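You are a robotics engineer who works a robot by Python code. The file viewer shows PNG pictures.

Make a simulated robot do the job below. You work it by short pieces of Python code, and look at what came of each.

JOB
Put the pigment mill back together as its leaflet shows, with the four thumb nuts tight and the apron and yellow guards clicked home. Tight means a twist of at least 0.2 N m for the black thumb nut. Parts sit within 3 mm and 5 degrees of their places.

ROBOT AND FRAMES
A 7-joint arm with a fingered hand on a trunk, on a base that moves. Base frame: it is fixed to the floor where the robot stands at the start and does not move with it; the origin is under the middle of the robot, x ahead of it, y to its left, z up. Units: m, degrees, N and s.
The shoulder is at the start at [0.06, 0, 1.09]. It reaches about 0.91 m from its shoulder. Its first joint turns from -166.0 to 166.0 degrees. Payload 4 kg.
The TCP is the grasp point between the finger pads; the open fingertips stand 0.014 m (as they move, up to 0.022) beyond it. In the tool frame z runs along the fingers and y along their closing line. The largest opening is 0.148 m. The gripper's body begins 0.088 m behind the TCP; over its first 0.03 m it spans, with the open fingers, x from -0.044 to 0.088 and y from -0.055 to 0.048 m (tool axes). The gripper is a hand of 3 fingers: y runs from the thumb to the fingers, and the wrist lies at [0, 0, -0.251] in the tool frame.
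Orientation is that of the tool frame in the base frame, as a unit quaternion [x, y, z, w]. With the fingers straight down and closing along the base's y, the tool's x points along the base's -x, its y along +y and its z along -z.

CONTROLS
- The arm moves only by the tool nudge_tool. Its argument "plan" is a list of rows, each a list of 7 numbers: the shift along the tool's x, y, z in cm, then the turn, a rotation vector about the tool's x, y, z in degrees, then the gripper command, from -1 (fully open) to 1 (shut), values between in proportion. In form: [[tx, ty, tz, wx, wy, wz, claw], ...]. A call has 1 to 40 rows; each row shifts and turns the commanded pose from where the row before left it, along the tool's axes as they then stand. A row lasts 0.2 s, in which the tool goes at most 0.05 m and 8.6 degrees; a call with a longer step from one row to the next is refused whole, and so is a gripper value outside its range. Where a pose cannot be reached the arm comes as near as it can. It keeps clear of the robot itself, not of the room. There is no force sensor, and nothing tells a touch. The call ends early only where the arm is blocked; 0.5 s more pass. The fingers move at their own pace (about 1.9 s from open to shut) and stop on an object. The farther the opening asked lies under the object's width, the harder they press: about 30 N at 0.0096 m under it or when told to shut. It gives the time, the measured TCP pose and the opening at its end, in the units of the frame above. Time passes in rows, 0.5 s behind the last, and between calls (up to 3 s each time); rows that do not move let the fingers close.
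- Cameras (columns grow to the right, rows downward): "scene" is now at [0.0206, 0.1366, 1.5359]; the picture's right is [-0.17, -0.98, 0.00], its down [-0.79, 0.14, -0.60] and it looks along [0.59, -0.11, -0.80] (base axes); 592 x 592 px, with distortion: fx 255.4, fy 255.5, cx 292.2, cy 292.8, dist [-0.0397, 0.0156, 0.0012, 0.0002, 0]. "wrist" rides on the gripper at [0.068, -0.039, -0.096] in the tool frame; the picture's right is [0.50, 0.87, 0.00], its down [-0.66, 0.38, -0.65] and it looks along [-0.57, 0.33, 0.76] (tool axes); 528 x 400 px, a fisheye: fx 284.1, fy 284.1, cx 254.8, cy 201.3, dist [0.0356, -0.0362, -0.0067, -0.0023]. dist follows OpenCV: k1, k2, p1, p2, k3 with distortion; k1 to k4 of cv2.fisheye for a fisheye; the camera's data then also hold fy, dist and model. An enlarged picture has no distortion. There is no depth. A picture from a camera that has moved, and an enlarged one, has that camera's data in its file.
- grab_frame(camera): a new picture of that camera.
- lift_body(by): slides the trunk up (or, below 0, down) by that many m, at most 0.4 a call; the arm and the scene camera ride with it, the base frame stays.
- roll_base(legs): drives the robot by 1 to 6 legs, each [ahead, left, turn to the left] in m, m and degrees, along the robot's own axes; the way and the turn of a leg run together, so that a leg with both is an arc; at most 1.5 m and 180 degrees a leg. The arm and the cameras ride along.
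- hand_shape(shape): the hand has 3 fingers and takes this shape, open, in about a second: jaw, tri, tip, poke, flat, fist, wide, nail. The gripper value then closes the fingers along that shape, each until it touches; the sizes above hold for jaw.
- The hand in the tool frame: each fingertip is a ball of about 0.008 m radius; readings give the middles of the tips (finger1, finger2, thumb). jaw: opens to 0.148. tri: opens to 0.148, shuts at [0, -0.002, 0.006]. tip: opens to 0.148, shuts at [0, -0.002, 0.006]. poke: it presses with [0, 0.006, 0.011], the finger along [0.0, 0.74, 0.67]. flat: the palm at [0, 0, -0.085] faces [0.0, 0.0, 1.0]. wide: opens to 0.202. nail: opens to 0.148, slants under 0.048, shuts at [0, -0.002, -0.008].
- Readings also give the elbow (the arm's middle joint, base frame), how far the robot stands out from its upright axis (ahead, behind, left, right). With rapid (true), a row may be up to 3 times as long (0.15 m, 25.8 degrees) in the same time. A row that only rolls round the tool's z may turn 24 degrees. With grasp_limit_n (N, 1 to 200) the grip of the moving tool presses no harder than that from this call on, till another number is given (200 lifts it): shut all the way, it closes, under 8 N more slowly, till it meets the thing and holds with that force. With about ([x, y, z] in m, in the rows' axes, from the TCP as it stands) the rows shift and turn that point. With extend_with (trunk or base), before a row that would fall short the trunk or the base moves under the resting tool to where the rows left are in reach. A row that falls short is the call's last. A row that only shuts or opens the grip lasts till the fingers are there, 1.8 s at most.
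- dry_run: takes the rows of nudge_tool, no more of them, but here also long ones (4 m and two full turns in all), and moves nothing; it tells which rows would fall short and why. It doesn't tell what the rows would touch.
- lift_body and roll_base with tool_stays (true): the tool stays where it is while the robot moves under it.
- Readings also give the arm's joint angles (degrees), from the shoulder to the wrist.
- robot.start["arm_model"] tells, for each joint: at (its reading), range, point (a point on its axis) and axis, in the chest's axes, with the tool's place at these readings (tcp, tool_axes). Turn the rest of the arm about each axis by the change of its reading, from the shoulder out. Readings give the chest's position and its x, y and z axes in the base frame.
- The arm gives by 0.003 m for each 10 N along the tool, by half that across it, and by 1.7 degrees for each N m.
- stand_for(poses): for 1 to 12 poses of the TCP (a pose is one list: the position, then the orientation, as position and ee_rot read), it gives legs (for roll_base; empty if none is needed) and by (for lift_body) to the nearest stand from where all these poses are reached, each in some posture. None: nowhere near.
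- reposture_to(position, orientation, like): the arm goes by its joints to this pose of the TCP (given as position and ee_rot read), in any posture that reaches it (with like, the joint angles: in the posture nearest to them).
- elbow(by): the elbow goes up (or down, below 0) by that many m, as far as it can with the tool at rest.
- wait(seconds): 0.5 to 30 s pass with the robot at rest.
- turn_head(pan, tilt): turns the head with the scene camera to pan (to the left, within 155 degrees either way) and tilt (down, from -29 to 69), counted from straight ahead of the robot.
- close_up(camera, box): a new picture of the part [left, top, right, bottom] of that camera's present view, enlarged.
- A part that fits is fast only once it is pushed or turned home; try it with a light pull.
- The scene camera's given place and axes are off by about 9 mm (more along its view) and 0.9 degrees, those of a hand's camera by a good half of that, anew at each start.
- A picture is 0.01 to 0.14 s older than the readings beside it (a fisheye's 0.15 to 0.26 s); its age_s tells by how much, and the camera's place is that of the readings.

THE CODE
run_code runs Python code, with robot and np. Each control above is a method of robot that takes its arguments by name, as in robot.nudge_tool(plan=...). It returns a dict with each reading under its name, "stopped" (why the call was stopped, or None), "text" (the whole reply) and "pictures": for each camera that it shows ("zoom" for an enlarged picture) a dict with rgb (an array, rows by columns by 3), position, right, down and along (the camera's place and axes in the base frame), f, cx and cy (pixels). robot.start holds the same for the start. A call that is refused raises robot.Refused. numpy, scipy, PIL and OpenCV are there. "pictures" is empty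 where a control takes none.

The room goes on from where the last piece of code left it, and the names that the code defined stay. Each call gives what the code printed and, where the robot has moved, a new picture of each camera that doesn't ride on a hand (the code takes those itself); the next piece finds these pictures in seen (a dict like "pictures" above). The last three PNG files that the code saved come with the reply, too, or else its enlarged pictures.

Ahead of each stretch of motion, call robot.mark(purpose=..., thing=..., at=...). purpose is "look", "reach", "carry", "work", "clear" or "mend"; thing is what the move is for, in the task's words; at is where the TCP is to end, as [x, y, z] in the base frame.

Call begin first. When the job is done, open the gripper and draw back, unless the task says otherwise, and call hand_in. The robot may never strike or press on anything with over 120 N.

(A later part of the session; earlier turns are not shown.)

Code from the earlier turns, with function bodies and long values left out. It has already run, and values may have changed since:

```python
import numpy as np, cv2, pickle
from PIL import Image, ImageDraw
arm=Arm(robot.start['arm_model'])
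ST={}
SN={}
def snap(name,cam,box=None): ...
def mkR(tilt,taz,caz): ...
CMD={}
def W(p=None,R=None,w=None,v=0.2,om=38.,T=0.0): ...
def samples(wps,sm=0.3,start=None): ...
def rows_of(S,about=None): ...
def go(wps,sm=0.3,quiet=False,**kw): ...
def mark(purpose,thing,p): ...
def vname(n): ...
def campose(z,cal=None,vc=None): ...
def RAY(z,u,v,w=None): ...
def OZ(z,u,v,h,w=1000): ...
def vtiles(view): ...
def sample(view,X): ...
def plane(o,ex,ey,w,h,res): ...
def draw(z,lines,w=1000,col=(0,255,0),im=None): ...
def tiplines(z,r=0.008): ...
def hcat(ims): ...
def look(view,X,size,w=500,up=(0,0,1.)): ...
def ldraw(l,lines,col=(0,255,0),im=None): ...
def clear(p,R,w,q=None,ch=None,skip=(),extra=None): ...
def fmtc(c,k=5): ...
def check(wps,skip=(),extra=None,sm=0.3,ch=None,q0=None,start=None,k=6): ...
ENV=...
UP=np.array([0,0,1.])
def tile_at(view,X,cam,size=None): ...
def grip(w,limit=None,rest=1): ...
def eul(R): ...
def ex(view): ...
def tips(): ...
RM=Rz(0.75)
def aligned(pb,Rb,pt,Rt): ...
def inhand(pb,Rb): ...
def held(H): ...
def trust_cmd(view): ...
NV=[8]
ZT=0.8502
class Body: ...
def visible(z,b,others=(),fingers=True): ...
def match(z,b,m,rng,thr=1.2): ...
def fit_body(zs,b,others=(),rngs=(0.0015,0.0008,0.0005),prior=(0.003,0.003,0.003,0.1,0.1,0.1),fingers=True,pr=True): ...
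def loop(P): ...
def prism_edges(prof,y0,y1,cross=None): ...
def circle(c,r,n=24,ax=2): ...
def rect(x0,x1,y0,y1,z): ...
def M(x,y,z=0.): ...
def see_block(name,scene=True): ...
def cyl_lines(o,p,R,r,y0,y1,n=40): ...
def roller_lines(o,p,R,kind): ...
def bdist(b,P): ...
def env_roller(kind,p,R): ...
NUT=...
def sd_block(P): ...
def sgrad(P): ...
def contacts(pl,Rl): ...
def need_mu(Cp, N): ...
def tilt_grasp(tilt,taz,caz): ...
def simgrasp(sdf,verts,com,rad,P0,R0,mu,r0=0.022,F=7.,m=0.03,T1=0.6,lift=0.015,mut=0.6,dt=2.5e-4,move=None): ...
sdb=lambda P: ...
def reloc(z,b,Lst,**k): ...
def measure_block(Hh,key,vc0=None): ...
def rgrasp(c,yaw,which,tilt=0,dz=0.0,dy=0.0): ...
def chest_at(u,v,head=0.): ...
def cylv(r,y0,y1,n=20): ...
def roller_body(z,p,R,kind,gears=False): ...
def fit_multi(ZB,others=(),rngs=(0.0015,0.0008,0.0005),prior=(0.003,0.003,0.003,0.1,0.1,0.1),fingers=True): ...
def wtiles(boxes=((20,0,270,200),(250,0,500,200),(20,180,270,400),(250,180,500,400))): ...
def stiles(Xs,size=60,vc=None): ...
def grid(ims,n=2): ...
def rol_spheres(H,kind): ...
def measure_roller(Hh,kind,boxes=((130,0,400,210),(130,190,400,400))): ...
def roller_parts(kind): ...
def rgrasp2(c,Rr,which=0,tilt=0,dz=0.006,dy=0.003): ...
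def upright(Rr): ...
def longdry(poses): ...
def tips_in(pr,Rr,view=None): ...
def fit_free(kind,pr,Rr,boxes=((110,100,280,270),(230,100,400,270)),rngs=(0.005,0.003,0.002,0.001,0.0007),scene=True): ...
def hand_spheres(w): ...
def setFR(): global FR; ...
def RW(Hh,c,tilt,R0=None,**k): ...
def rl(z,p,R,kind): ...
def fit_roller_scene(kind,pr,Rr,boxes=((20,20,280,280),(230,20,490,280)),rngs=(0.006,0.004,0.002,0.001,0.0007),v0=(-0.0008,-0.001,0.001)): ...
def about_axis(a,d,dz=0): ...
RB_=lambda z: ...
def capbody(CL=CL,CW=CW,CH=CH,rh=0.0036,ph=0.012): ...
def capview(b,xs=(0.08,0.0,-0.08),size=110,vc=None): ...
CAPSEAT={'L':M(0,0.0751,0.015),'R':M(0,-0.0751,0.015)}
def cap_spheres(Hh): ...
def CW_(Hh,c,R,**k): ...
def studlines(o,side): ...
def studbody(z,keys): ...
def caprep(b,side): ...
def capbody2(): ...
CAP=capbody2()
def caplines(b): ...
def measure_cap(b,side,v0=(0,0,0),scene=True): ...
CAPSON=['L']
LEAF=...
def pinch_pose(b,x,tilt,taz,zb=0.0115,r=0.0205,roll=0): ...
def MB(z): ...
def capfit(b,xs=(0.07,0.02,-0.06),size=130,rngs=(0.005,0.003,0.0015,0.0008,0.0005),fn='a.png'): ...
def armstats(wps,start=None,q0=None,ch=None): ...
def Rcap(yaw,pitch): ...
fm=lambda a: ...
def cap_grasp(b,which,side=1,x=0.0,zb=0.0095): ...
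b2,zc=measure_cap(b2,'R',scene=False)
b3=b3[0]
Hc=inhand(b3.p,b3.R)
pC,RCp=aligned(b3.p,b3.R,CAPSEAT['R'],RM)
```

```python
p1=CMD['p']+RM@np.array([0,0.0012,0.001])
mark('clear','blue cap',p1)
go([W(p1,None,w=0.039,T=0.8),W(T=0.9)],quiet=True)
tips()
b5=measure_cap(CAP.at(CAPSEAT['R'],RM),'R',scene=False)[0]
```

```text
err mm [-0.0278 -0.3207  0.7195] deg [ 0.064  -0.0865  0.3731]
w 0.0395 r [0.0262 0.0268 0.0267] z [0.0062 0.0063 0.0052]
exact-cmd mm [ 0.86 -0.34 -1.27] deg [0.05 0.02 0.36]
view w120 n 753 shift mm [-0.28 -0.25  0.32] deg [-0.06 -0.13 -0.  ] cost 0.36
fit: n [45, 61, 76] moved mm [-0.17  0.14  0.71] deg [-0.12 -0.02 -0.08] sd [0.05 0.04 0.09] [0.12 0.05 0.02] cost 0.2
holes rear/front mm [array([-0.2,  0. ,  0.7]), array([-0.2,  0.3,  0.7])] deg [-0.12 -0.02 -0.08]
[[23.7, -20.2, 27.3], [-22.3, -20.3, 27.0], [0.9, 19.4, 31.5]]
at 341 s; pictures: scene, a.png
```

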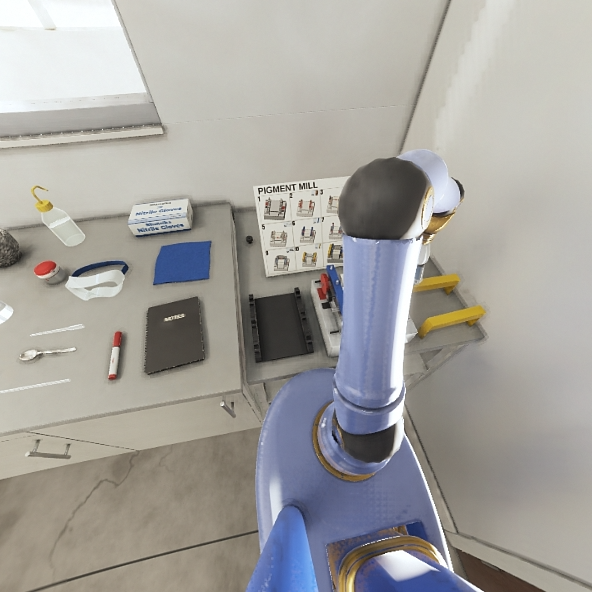

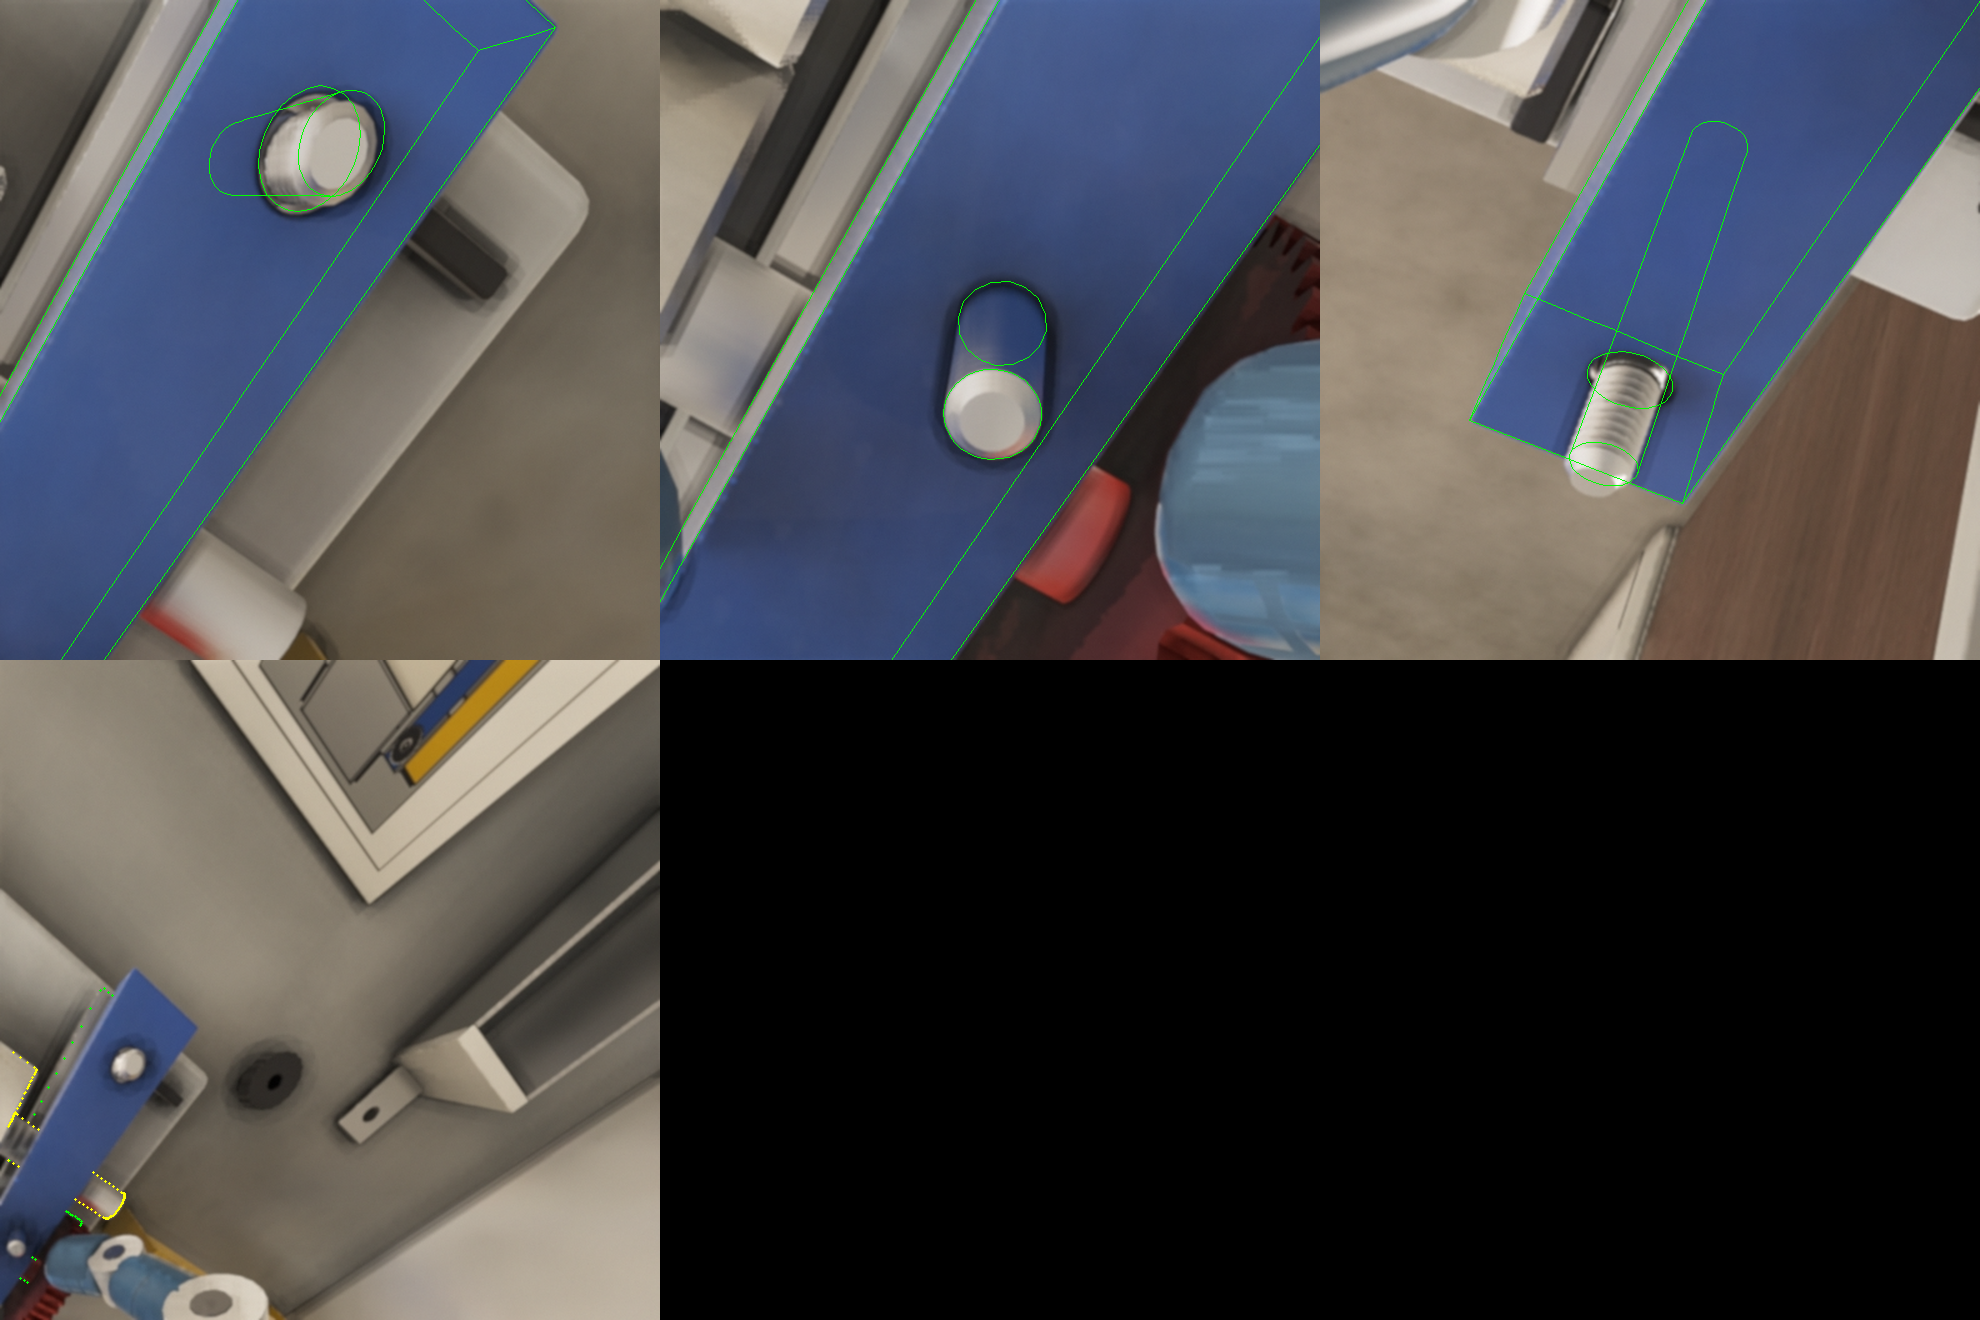

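```python
CAPSON.append('R')
for k in ('cap','pin'):
    b=dict(ENV[k+'L']); b['c']=b['c']+CAPSEAT['R']-CAPSEAT['L']; ENV[k+'R']=b
print(ENV['capR'],ENV['pinR']); print(NUT)
V='w120'
zn=tile_at(V,np.r_[NUT['R'][:2],ZT+0.015],'wrist',88)
zh=tile_at(V,np.array([0.86,-0.435,0.87]),'wrist',110)
zh2=tile_at(V,np.array([0.93,-0.435,0.88]),'wrist',130)
zg=tile_at(V,M(0.088,-0.11,-0.0365),'wrist',88)
grid([draw(z,[],800) for z in (zn,zh,zh2,zg)]).save('a.png')
print(type(LEAF), [ (n,z['cam']) for n,z in SN.items() if vname(n) in('s0','s3','s4')][:60])
```

```text
{'c': array([ 0.6888, -0.2645,  0.9798]), 'h': array([0.0944, 0.0108, 0.008 ]), 'R': array([[ 0.9999, -0.0131,  0.    ],
       [ 0.0131,  0.9999,  0.    ],
       [ 0.    ,  0.    ,  1.    ]])} {'c': array([ 0.7114, -0.2642,  0.9948]), 'h': array([0.003, 0.003, 0.008]), 'R': array([[ 0.9999, -0.0131,  0.    ],
       [ 0.0131,  0.9999,  0.    ],
       [ 0.    ,  0.    ,  1.    ]])}
{'R': array([ 0.82  , -0.3605]), 'L': array([1.0757, 0.1228]), '2': array([ 1.1323, -0.093 ]), '1': array([ 1.2377, -0.0923])}
<class 'Body'> [('s0_0', 'scene'), ('s0_1', 'scene'), ('s0_2', 'scene'), ('s0_3', 'scene'), ('s0_4', 'scene'), ('s0_5', 'scene'), ('s0_6', 'scene'), ('s0_7', 'scene'), ('s0_8', 'scene'), ('s0', 'scene'), ('s3_0', 'scene'), ('s3_1', 'scene'), ('s3_2', 'scene'), ('s3_3', 'scene'), ('s3_4', 'scene'), ('s3_5', 'scene'), ('s3_6', 'scene'), ('s3_7', 'scene'), ('s3_8', 'scene'), ('s3_k', 'scene'), ('s0_zz', 'scene'), ('s3_arm', 'scene'), ('s4', 'scene'), ('s4_1', 'scene'), ('s4_0', 'scene'), ('s4_2', 'scene'), ('s4_3', 'scene'), ('s4_4', 'scene'), ('s4_5', 'scene'), ('s4_6', 'scene'), ('s4_7', 'scene'), ('s4_8', 'scene')]
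at 341 s; pictures: a.png
```

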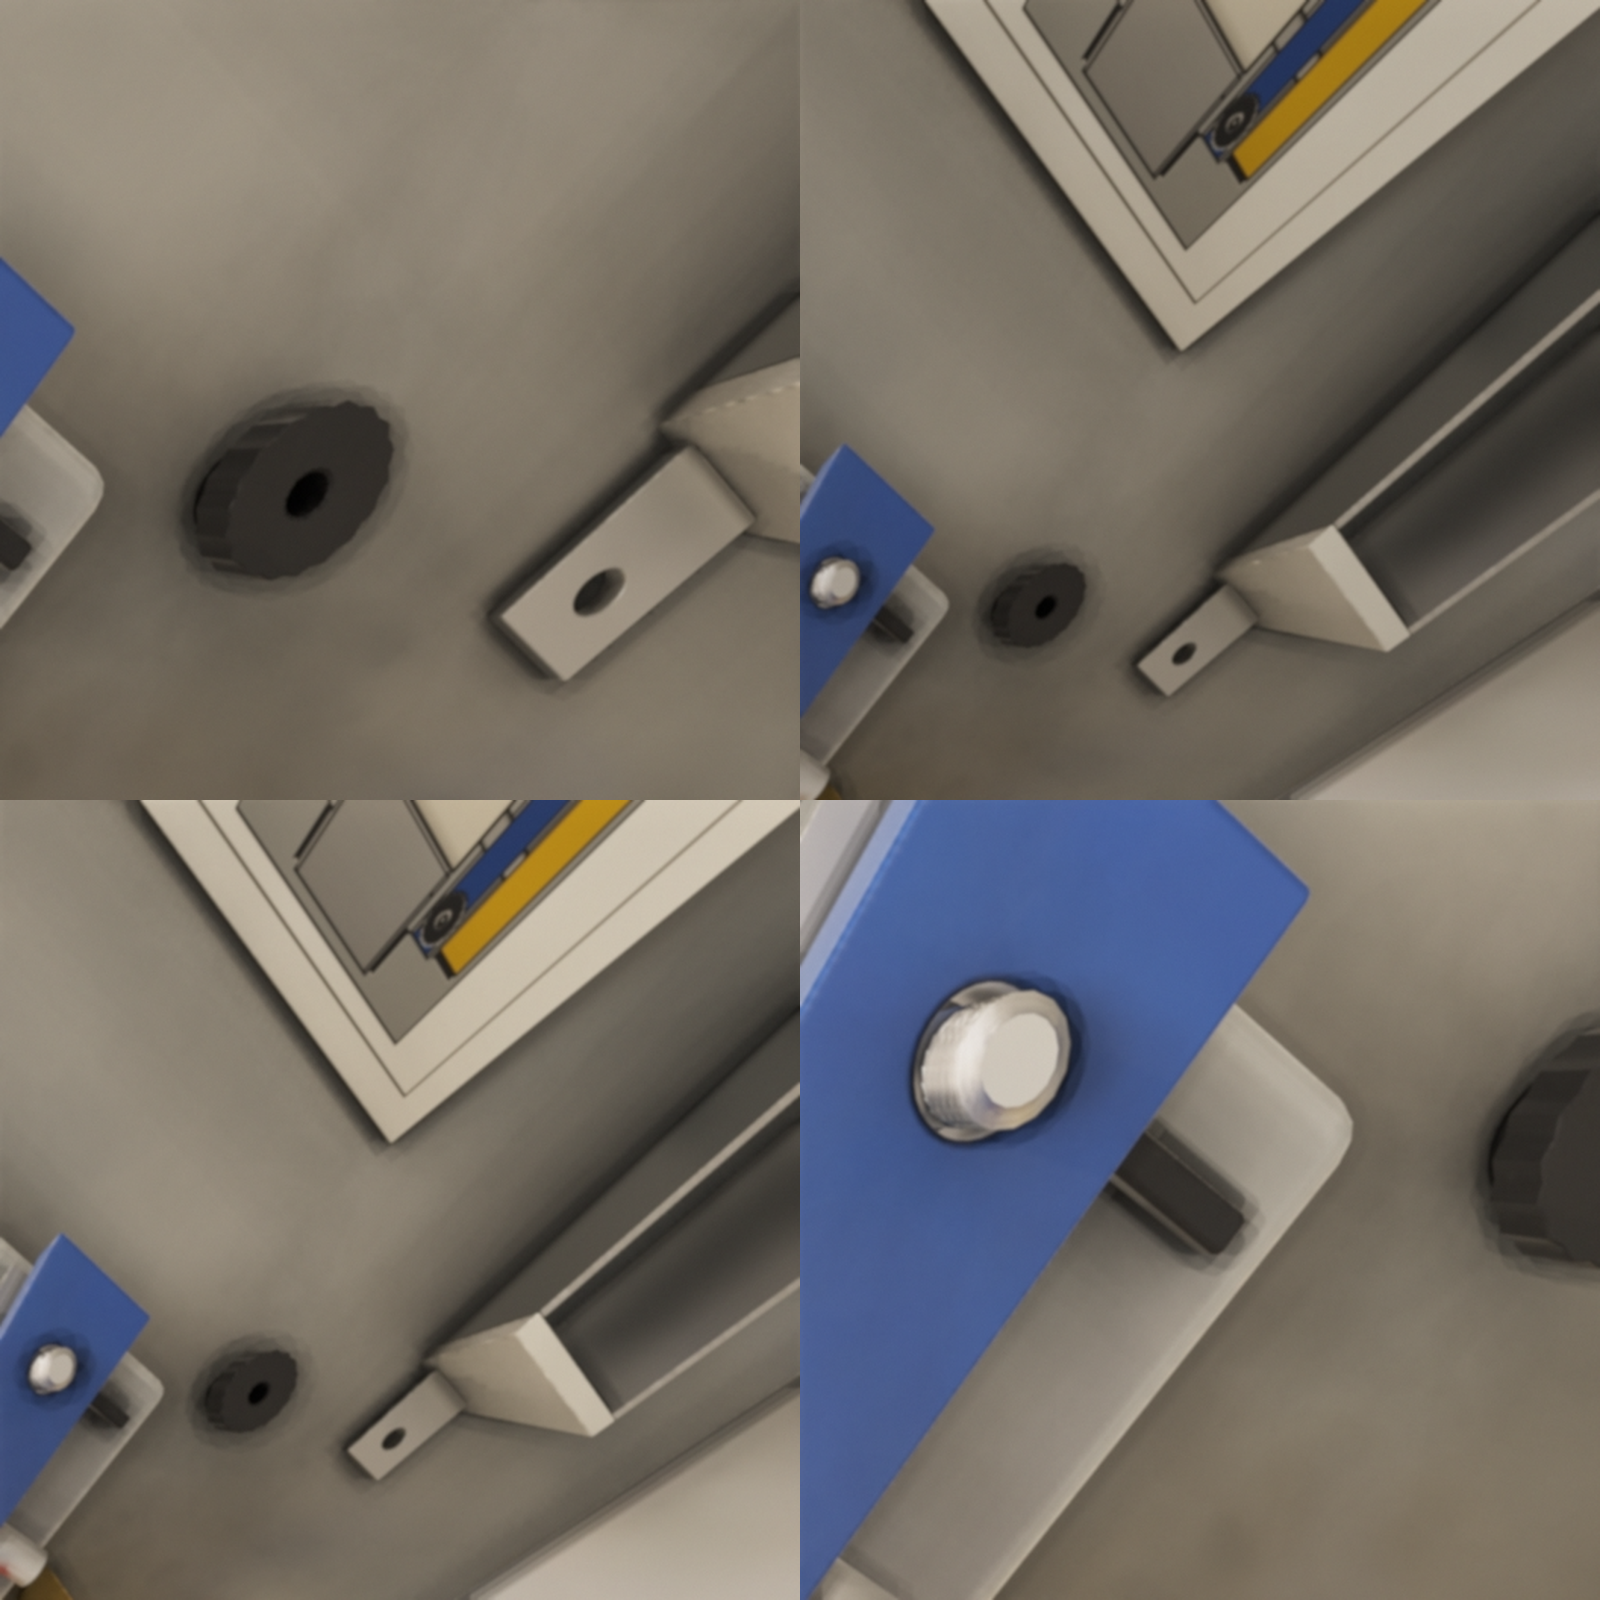

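```python
print(LEAF.p,LEAF.R,[e for e in LEAF.E][:4])
# rectified leaflet from stored views
lo=np.array([1.033,0.080,1.115]); 
ex_=np.array([0,-1.,0]); ey_=np.array([0.883-1.033,0,0.852-1.115]); Lh=np.linalg.norm(ey_); ey_/=Lh
for v in ('s3','s4','s0','s31','s42'):
    print(v,len(vtiles(v)),campose(vtiles(v)[0])[0],max(z['f'] for z in vtiles(v)))
im=Image.fromarray(sample('s4',plane(lo-0.005*ex_-0.005*ey_,ex_,ey_,1720,1260,0.00025))); im.save('a.png')
```

```text
[0. 0. 0.] [[1. 0. 0.]
 [0. 1. 0.]
 [0. 0. 1.]] [array([[0.  , 0.  , 0.  ],
       [0.01, 0.  , 0.  ]])]
s3 11 [ 0.2597 -0.0902  1.5534] 1535.3
s4 10 [ 0.2927 -0.0906  1.5529] 1535.3
s0 11 [0.0347 0.1265 1.5539] 1535.3
s31 7 [ 0.2924 -0.0903  1.5526] 3021.7
s42 7 [0.2945 0.1329 1.5519] 2142.5
at 341 s; pictures: a.png
```

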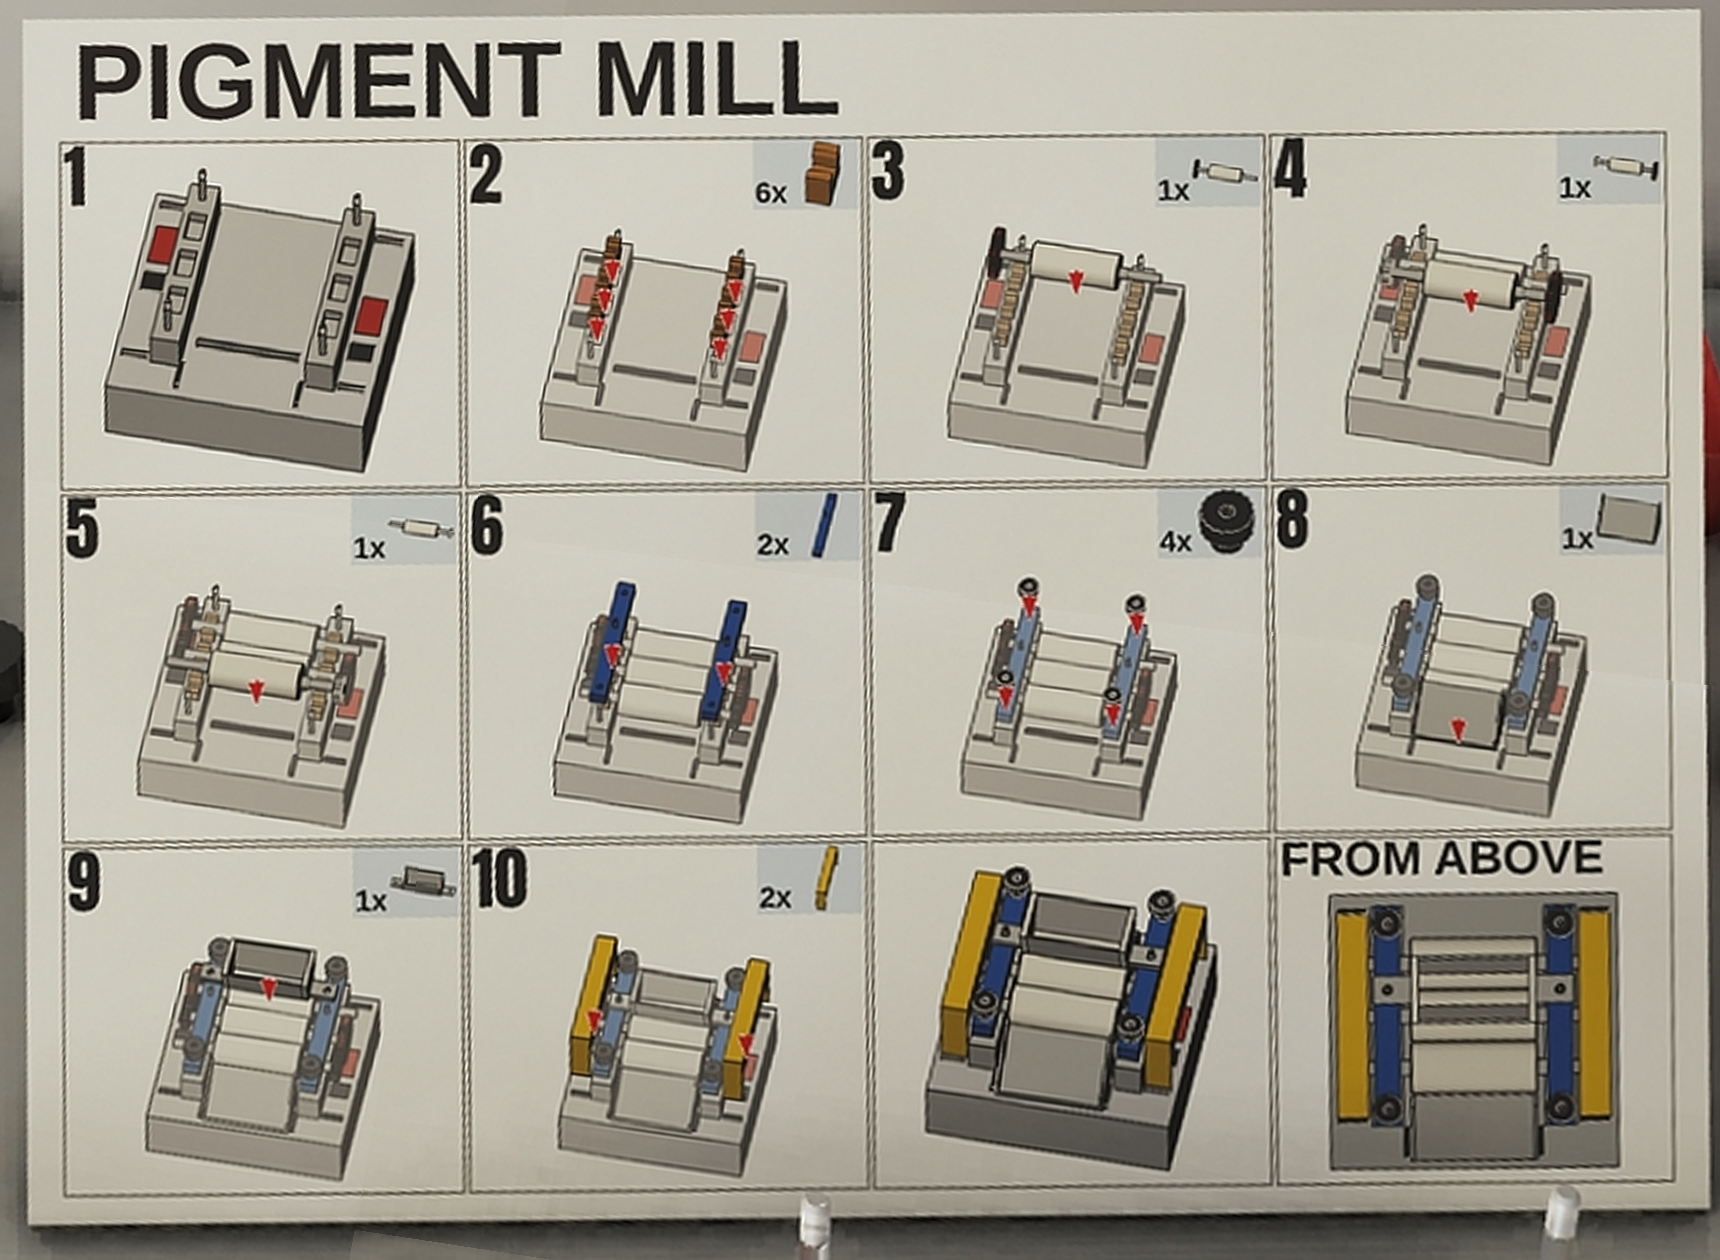

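```python
for k,v in ST.items(): print(k,':',v)
for k in ('table','counter','wallR','wallB','leaflet','leaffoot','rib','mill','apronH','apronL','tray','nut1','nut2','nutL','gloves','cloth','notes'):
    b=ENV[k]; print(k,b['c']-b['h'],b['c']+b['h'],eul(b['R']))
print(arm.rng)
hcat([draw(SN['s0'],[],900),draw(SN['s42'],[],900)]).save('a.png')
```

```text
stopped : None
t : 340.8
position : [0.7301, -0.1293, 1.0077]
ee_rot : [0.993, 0.109, -0.002, -0.041]
width : 0.0395
shape : jaw
fingertips : [[0.0227, 0.0131, 0.0062], [-0.0233, 0.0132, 0.0063], [-0.0001, -0.0267, 0.0052]]
joint angles : [-8.6, 24.9, -54.8, 106.6, 26.4, 64.3, 32.2]
elbow : [0.5088, 0.0468, 1.3854]
trunk travel left (down, up) : [-0.525, 0.065]
robot x, y, heading : [0.2898, 0.006, 11.7]
stands out : [0.499, 0.344, 0.325, 0.303]
chest position : [0.288, 0.0074, 1.0905]
chest axes : [[0.9794, 0.2017, -0.0001], [-0.2017, 0.9794, 0.0], [0.0001, 0.0, 1.0]]
head pan, tilt : [-10.1, 53.0]
joints allow a turn about the tool's z of : [170.0, -220.0]
stopped in leg 1 : the robot was blocked (the scanner: something stands in the base's way); the commanded pose is now the measured one
table [ 0.525 -0.55   0.82 ] [1.29   0.175  0.8502] [0. 0. 0.]
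counter [0.495 0.182 0.86 ] [1.29 1.5  0.9 ] [0. 0. 0.]
wallR [-0.6    -0.7557  0.    ] [ 2.4    -0.5557  2.4   ] [0.   0.   0.75]
wallB [ 1.292 -1.     0.   ] [1.5 2.  2.4] [0. 0. 0.]
leaflet [ 0.9585 -0.337   0.833 ] [0.9625 0.079  1.135 ] [-0.   30.    0.87]
leaffoot [ 0.885 -0.338  0.851] [1.075 0.078 0.857] [0.   0.   0.87]
rib [ 1.004 -0.006  0.842] [1.028 0.    1.058] [  0. -20.   0.]
mill [ 0.555 -0.313  0.85 ] [ 0.796  -0.065   0.9203] [0. 0. 0.]
apronH [ 1.144 -0.04   0.85 ] [ 1.256 -0.004  0.908] [0. 0. 3.]
apronL [ 1.142 -0.006  0.85 ] [1.254 0.026 0.886] [0. 0. 3.]
tray [ 1.153 -0.421  0.85 ] [ 1.28  -0.165  0.88 ] [0. 0. 0.]
nut1 [ 1.2245 -0.1048  0.8495] [ 1.2509 -0.0798  0.8759] [90.  0.  0.]
nut2 [ 1.1191 -0.1055  0.8495] [ 1.1455 -0.0805  0.8759] [90.  0.  0.]
nutL [1.0625 0.1103 0.8495] [1.0889 0.1353 0.8759] [90.  0.  0.]
gloves [1.13  0.34  0.902] [1.25 0.56 0.99] [0. 0. 0.]
cloth [0.868 0.26  0.902] [1.065 0.455 0.907] [0. 0. 0.]
notes [0.56  0.275 0.902] [0.802 0.45  0.912] [0. 0. 0.]
[[-164.  164.]
 [ -84.  118.]
 [-147.  147.]
 [   2.  147.]
 [-164.  164.]
 [-115.  115.]
 [-172.  172.]]
at 341 s; pictures: a.png
```

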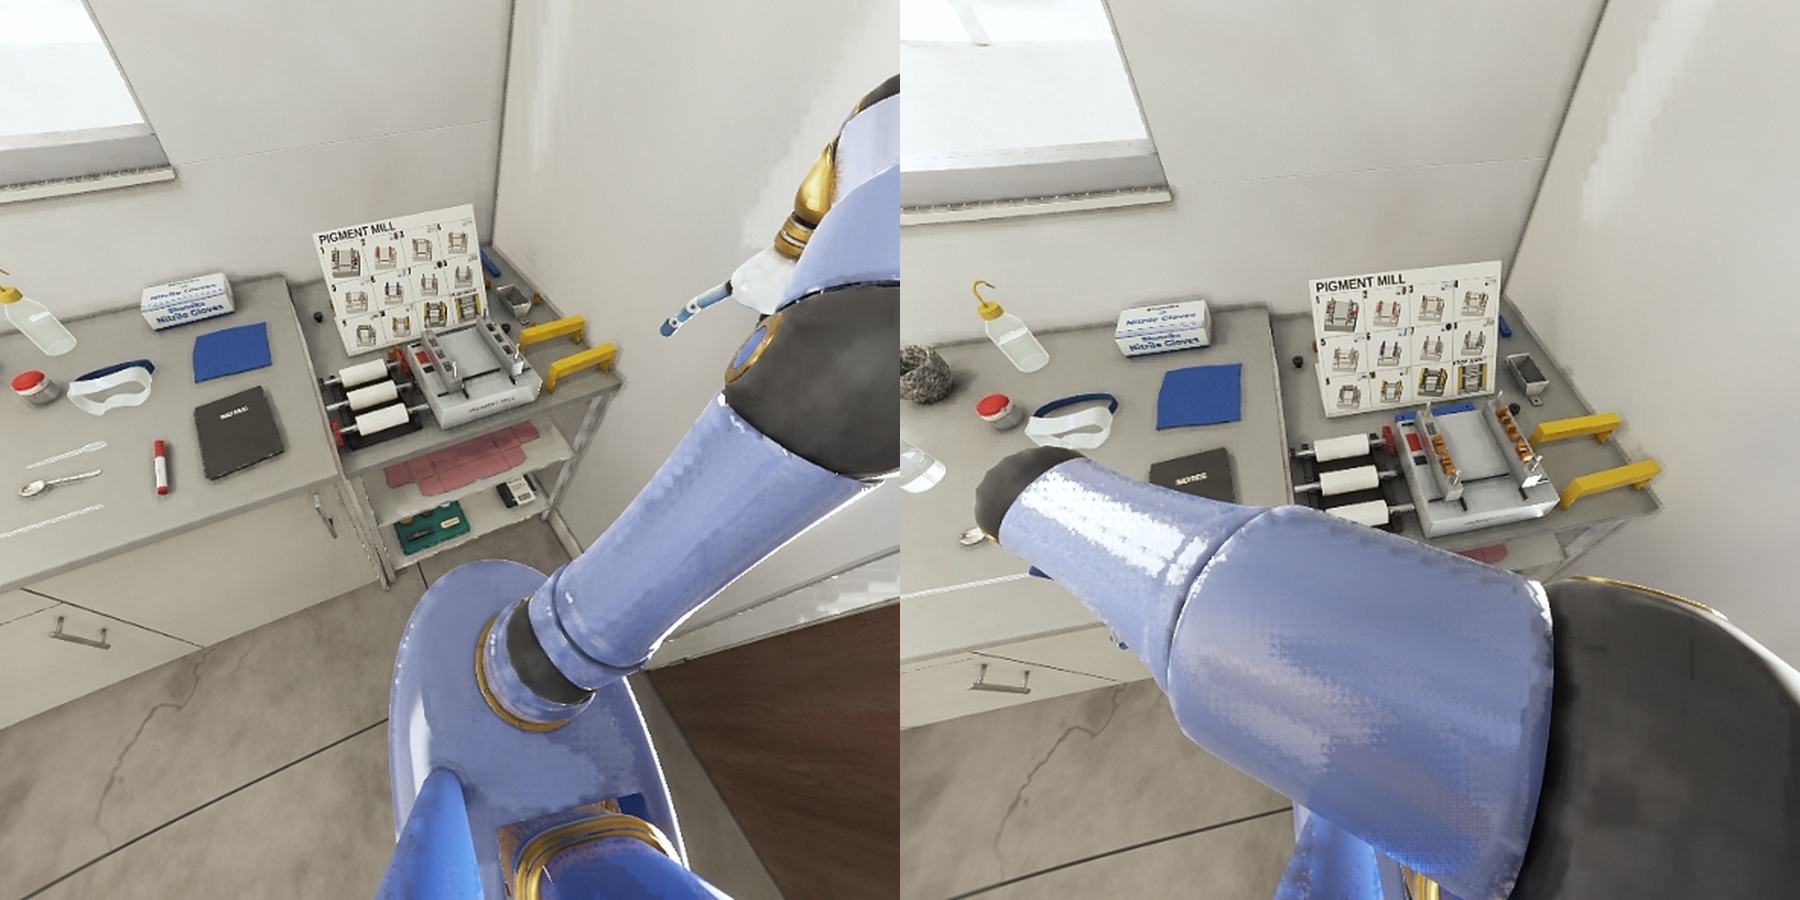

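```python
NR,NH,NK,NS=0.013,0.025,0.013,0.0075
def zcyl(r,z0,z1,n=24):
    t=np.linspace(0,2*np.pi,n,endpoint=False); return np.vstack([np.c_[r*np.cos(t),r*np.sin(t),np.full(n,z)] for z in (z0,z1)])
def zcyl_lines(ol,r,z0,z1,n=48):
    a=np.arctan2(ol[1],ol[0]); d=np.hypot(ol[0],ol[1]); out=[]
    if d>r:
        b=np.arccos(r/d)
        for s in (1,-1):
            c=np.array([r*np.cos(a+s*b),r*np.sin(a+s*b),0]); out.append(np.array([c+[0,0,z0],c+[0,0,z1]]))
        t=np.linspace(a-b,a+b,n//2); out.append(np.c_[r*np.cos(t),r*np.sin(t),np.full(len(t),z0)])
    out.append(circle([0,0,z1],r,n)); return out
def nutbody(z,p,R=np.eye(3)):
    ol=R.T@(campose(z)[0]-p)
    E=zcyl_lines(ol,NR,NK,NH)+zcyl_lines(ol,NS,0,NK)[:-1]+[circle([0,0,NH],NHOLE,24)]
    return Body(E,[zcyl(NR*0.97,NK+0.0002,NH-0.0002),zcyl(NS*0.97,0.0002,NK)],p,R)
NHOLE=0.003
pn=np.r_[NUT['R'],ZT]
ims=[]
for v in ('w118','w119','w120','w1','w3','w27'):
    z=vtiles(v)[0]
    try:
        l=look(v,pn+0.012*UP,0.05,500); ims.append(ldraw(l,nutbody(z,pn).lines())); print(v,l['o'],l['L'])
    except Exception as e: print(v,e)
grid(ims,3).save('a.png')
o,d=RAY(zn,307,493,800); print(OZ(zn,307,493,ZT+NH,800),d)
```

```text
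w118 [ 0.7542 -0.2433  1.1081] 0.2802137854545259
w119 [ 0.7534 -0.2439  1.0992] 0.27241015178369204
w120 [ 0.7536 -0.2432  1.0994] 0.27285694647493147
w1 [ 0.7006 -0.2022  1.4028] 0.5757957840280475
w3 [ 0.9779 -0.2819  1.4031] 0.5688944891692113
w27 [ 1.052  -0.4712  1.0464] 0.3162585424565882
[ 0.8196 -0.3599  0.8752] [ 0.2526 -0.4469 -0.8582]
at 341 s; pictures: a.png
```

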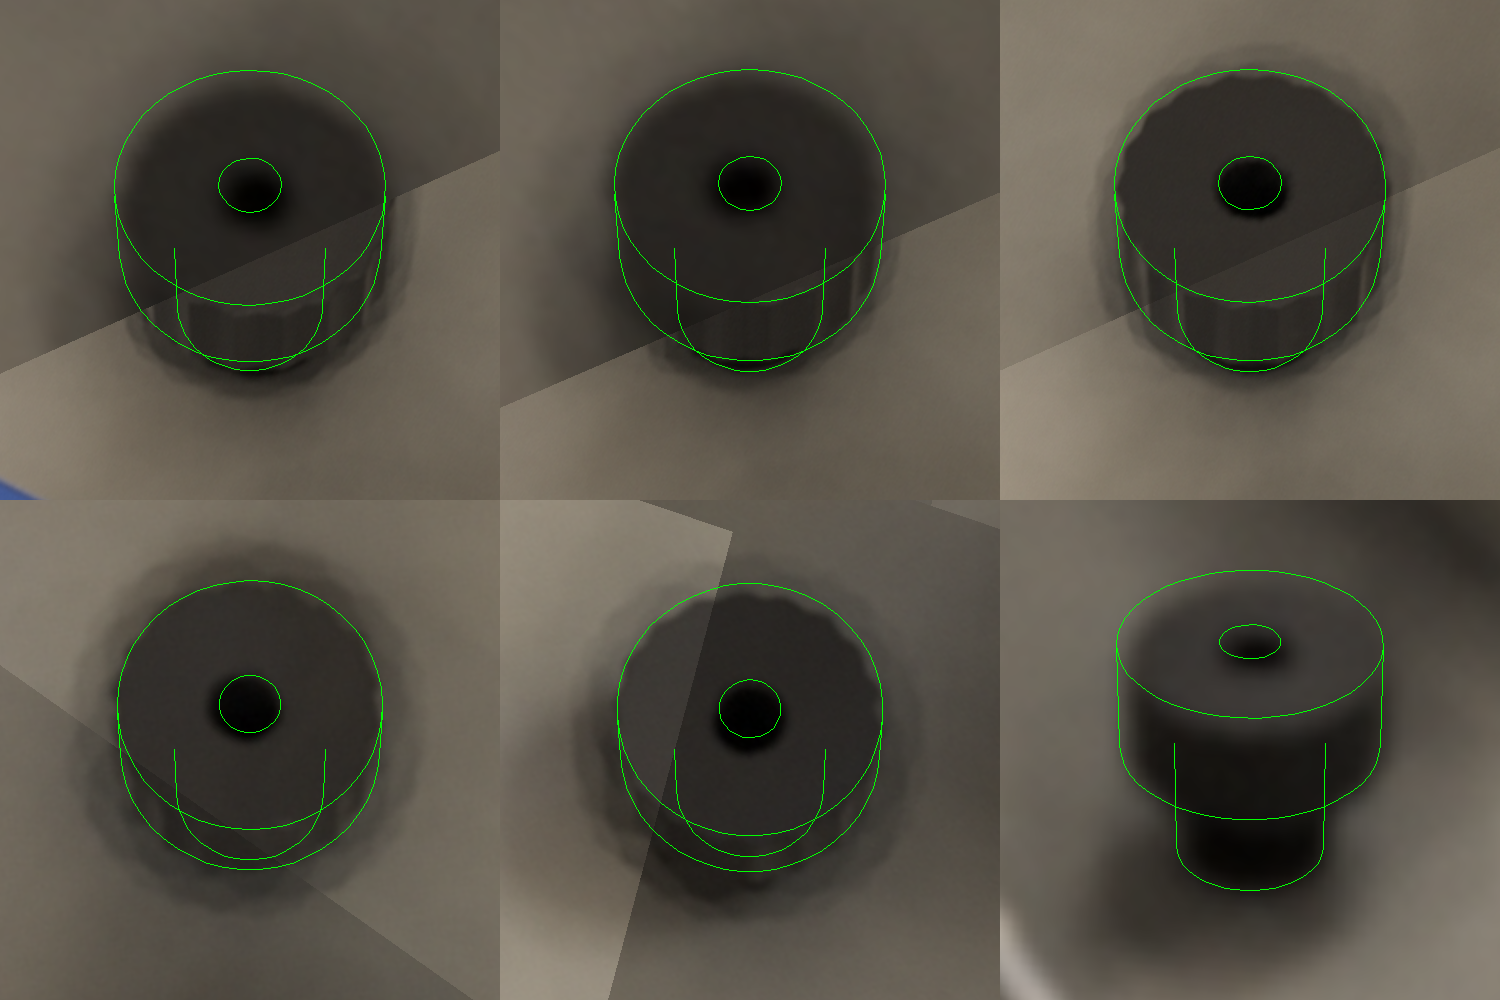

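```python
NH=0.0245
ZG=0.0175+0.0058   # TCP over the nut's bottom
pg=np.r_[NUT['R'],ZT+ZG]
STUD={'R1':M(0.080,-0.0751,0.031),'R3':M(-0.080,-0.0751,0.031),'L1':M(0.080,0.0751,0.031),'L3':M(-0.080,0.0751,0.031)}
for caz in (200,215,228,237,245):
    R=mkR(0,0,caz); print(caz,fmtc(clear(pg,R,0.042),5))
p0=CMD['p']
def pathN(caz):
    return [W(p0+0.03*UP,mkR(0,0,45),w=0.042,v=0.12,om=70),W(np.array([0.765,-0.32,1.055]),mkR(0,0,140),v=0.2,om=70),W(np.r_[NUT['R'],1.0],mkR(0,0,caz-8),v=0.2,om=70),W(pg+0.04*UP,mkR(0,0,caz),v=0.15,om=70),W(T=0.5)]
wps=pathN(225); q=check(wps,k=8); print(fm(armstats(wps)))
r=np.array(rows_of(samples(wps))); print(np.linalg.norm(r[:,3:6],axis=1).round(1),np.linalg.norm(r[:,:3],axis=1).round(1))
w2=wps+[W(pg,None,v=0.08),W(np.r_[NUT['R'],1.04],None),W(STUD['R1']+(0.011+ZG+0.01)*UP,None)]; q=check(w2,skip=('nutR','table'),k=8)
```

```text
200 mill 0(f1), nutR 8(f1), table 9(f1), guard2 29(cam), hoptab 29(th)
215 nutR 8(th), table 9(f1), mill 13(f1), hoptab 26(th), hopper 32(th)
228 nutR 8(f2), table 9(f1), hopper 22(th), mill 25(f1), hoptab 26(th)
237 nutR 8(f2), table 9(f1), hopper 15(th), hopperlow 24(th), hoptab 28(th)
245 nutR 8(f2), table 9(f1), hopper 11(th), hopperlow 22(th), guard2 29(f1)
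21 rows; ik err 0.0 mm q end [  27.   47.  -11.   73.    9.   60. -144.] | rol_mid3 2(f2@0), capR 7(f2@0), rol_mid0 8(th@0), pinR 9(f1@1), rol_front2 16(f2@0), rol_mid1 23(th@0), blkR1 23(f1@0), blkR3 23(f2@0)
{'n': 21.0, 'err': 0.0, 'elv': -0.178, 'elz': 1.293, 'q2': 20.94, 'q4': 106.542, 'rate': 13.07, 'travel': 372.908, 'qend': array([  27.,   47.,  -11.,   73.,    9.,   60., -144.]), 'el': array([ 0.58, -0.18,  1.29])}
[ 3.9 10.6 13.  13.6 13.6 13.6 13.6 13.6 13.6 13.6 13.6 13.6 13.6 13.6  9.7  3.5  2.7  1.7  0.2  0.   0. ] [0.8 1.8 1.2 1.3 1.3 1.3 1.3 1.3 1.3 1.4 1.6 1.6 1.6 1.6 1.8 2.8 2.9 1.8 0.2 0.  0. ]
30 rows; ik err 0.0 mm q end [  17.   24.  -12.   91.    5.   65. -136.] | rol_mid3 2(f2@0), capR 7(f2@0), rol_mid0 8(th@0), pinR 9(f1@1), rol_front2 16(f2@0), mill 22(f1@22), rol_mid1 23(th@0), blkR1 23(f1@0)
at 341 s; pictures: none, as the robot has not moved
```

```python
mark('reach','black thumb nut',pg)
go(wps,rapid=True)
def nutview(pn,Rn=np.eye(3),size=110,extra=()):
    NV[0]+=1; n='w%d'%NV[0]; snap(n,'wrist'); ex(n); trust_cmd(n)
    z=tile_at(n,pn+Rn@np.array([0,0,0.014]),'wrist',size)
    return z
z=nutview(pn); b=nutbody(z,pn)
b=fit_body([z],b,prior=(0.003,0.003,0.0002,0.003,0.003,0.003),rngs=(0.002,0.001,0.0005))
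print(b.p, b.p-pn)
hcat([draw(z,b.lines()+tiplines(z)),draw(SN[vname(z['name'])],[])]).save('a.png')
```

```text
err mm [-0.366   0.2593  0.7   ] deg [ 0.1216 -0.2257 -0.0124]
t 345.2 stopped None p [ 0.8196 -0.3602  0.9142] z [ 0.0039  0.0021 -1.    ] y [-0.2586  0.966   0.001 ] w 0.0433 jaw
  q [27.2, 46.8, -10.3, 73.6, 8.8, 60.3, -143.6] elbow [ 0.5812 -0.1778  1.2948] tips [[0.0252, 0.0135, 0.0061], [-0.0249, 0.0141, 0.0054], [0.0002, -0.0291, 0.0052]]
exact-cmd mm [ 1.52 -0.    0.48] deg [ 0.14 -0.04  0.07]
fit: n [112] moved mm [-0.38 -0.6  -0.14] deg [-0.04  0.05  0.  ] sd [0.09 0.09 0.18] [0.16 0.16 0.17] cost 0.56
[ 0.8196 -0.3611  0.8501] [-0.0004 -0.0006 -0.0001]
at 345 s; pictures: scene, a.png
```

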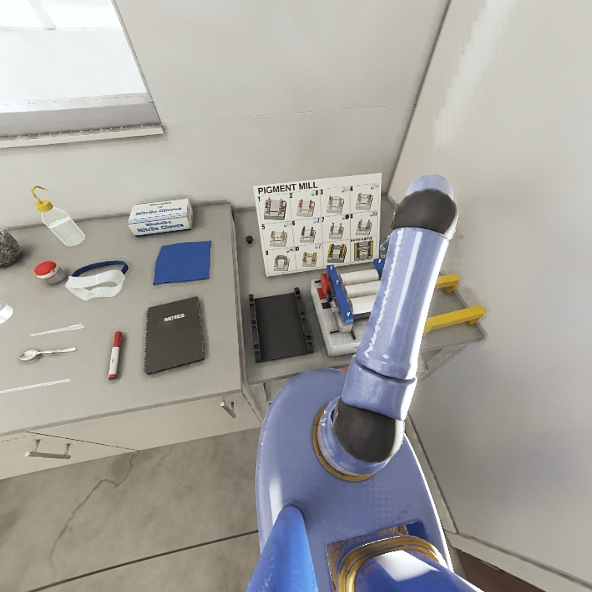

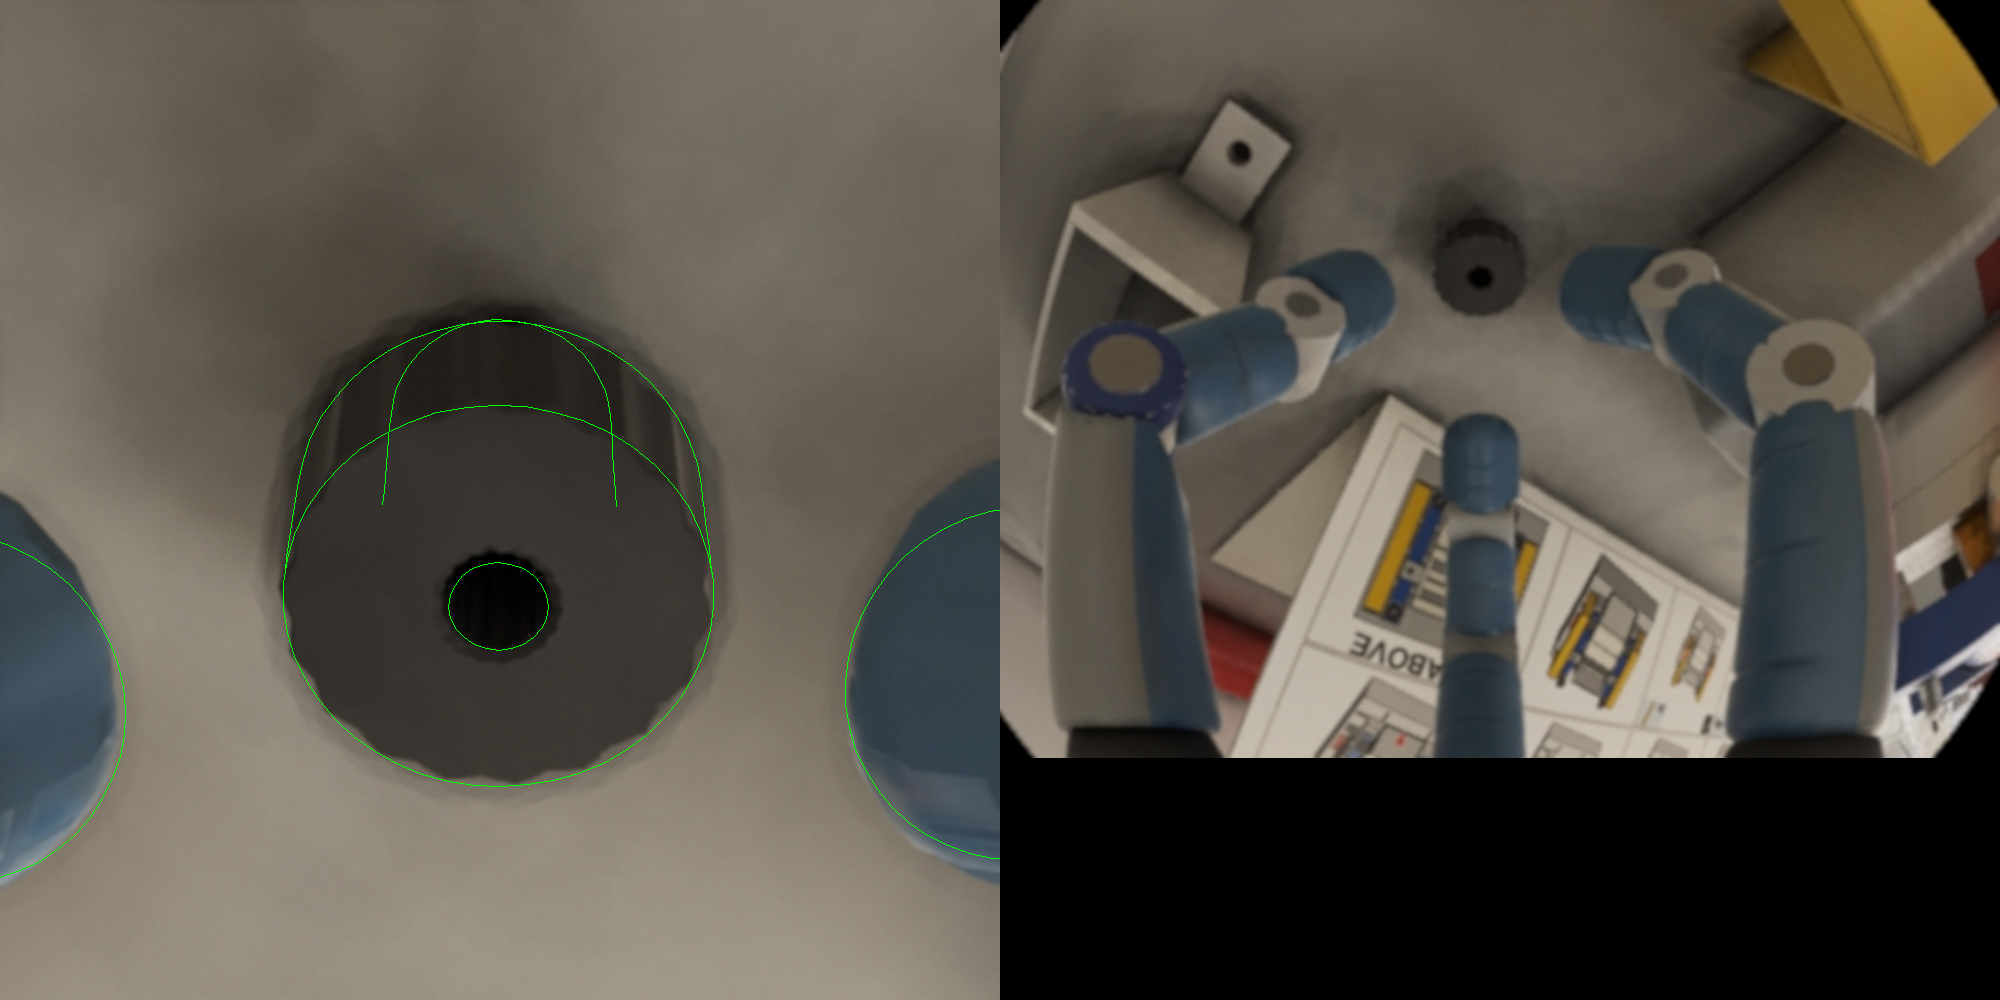

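```python
VH1=vname(z['name']); NHOLE=0.0036
for bx in ((70,40,170,140),(0,90,120,210),(0,150,110,260),(380,0,500,110)): snap('%s_%d'%(VH1,len(vtiles(VH1))),'wrist',bx)
pn=np.r_[b.p[:2],ZT]; pg=pn+ZG*UP
go([W(pg,None,v=0.08),W(None,None,w=0.032,T=0.25)],quiet=True)
grip(0.014,12,rest=3)
z=nutview(pn); b=nutbody(z,pn)
b=fit_body([z],b,prior=(0.003,0.003,0.002,0.05,0.05,0.003),rngs=(0.002,0.001,0.0005))
print(b.p-pn, eul(b.R), ST['fingertips'])
hcat([draw(z,b.lines()+tiplines(z)),draw(SN[vname(z['name'])],[])]).save('a.png')
```

```text
err mm [0.9378 1.3831 0.3   ] deg [ 0.1216 -0.2257 -0.0124]
t 348.7 width 0.0219 r [0.018  0.0182 0.0186] z [0.0049 0.0053 0.0051] None
exact-cmd mm [ 1.15 -0.2   1.61] deg [ 0.02 -0.19 -0.04]
fit: n [76] moved mm [-0.7  -0.85 -0.3 ] deg [0.09 3.1  0.  ] sd [0.2  0.2  0.35] [0.34 0.33 0.17] cost 0.51
[-0.0007 -0.0008 -0.0003] [0.09 3.1  0.  ] [[0.0154, 0.0094, 0.0049], [-0.0155, 0.0095, 0.0053], [-0.0001, -0.0186, 0.0051]]
at 349 s; pictures: scene, a.png
```

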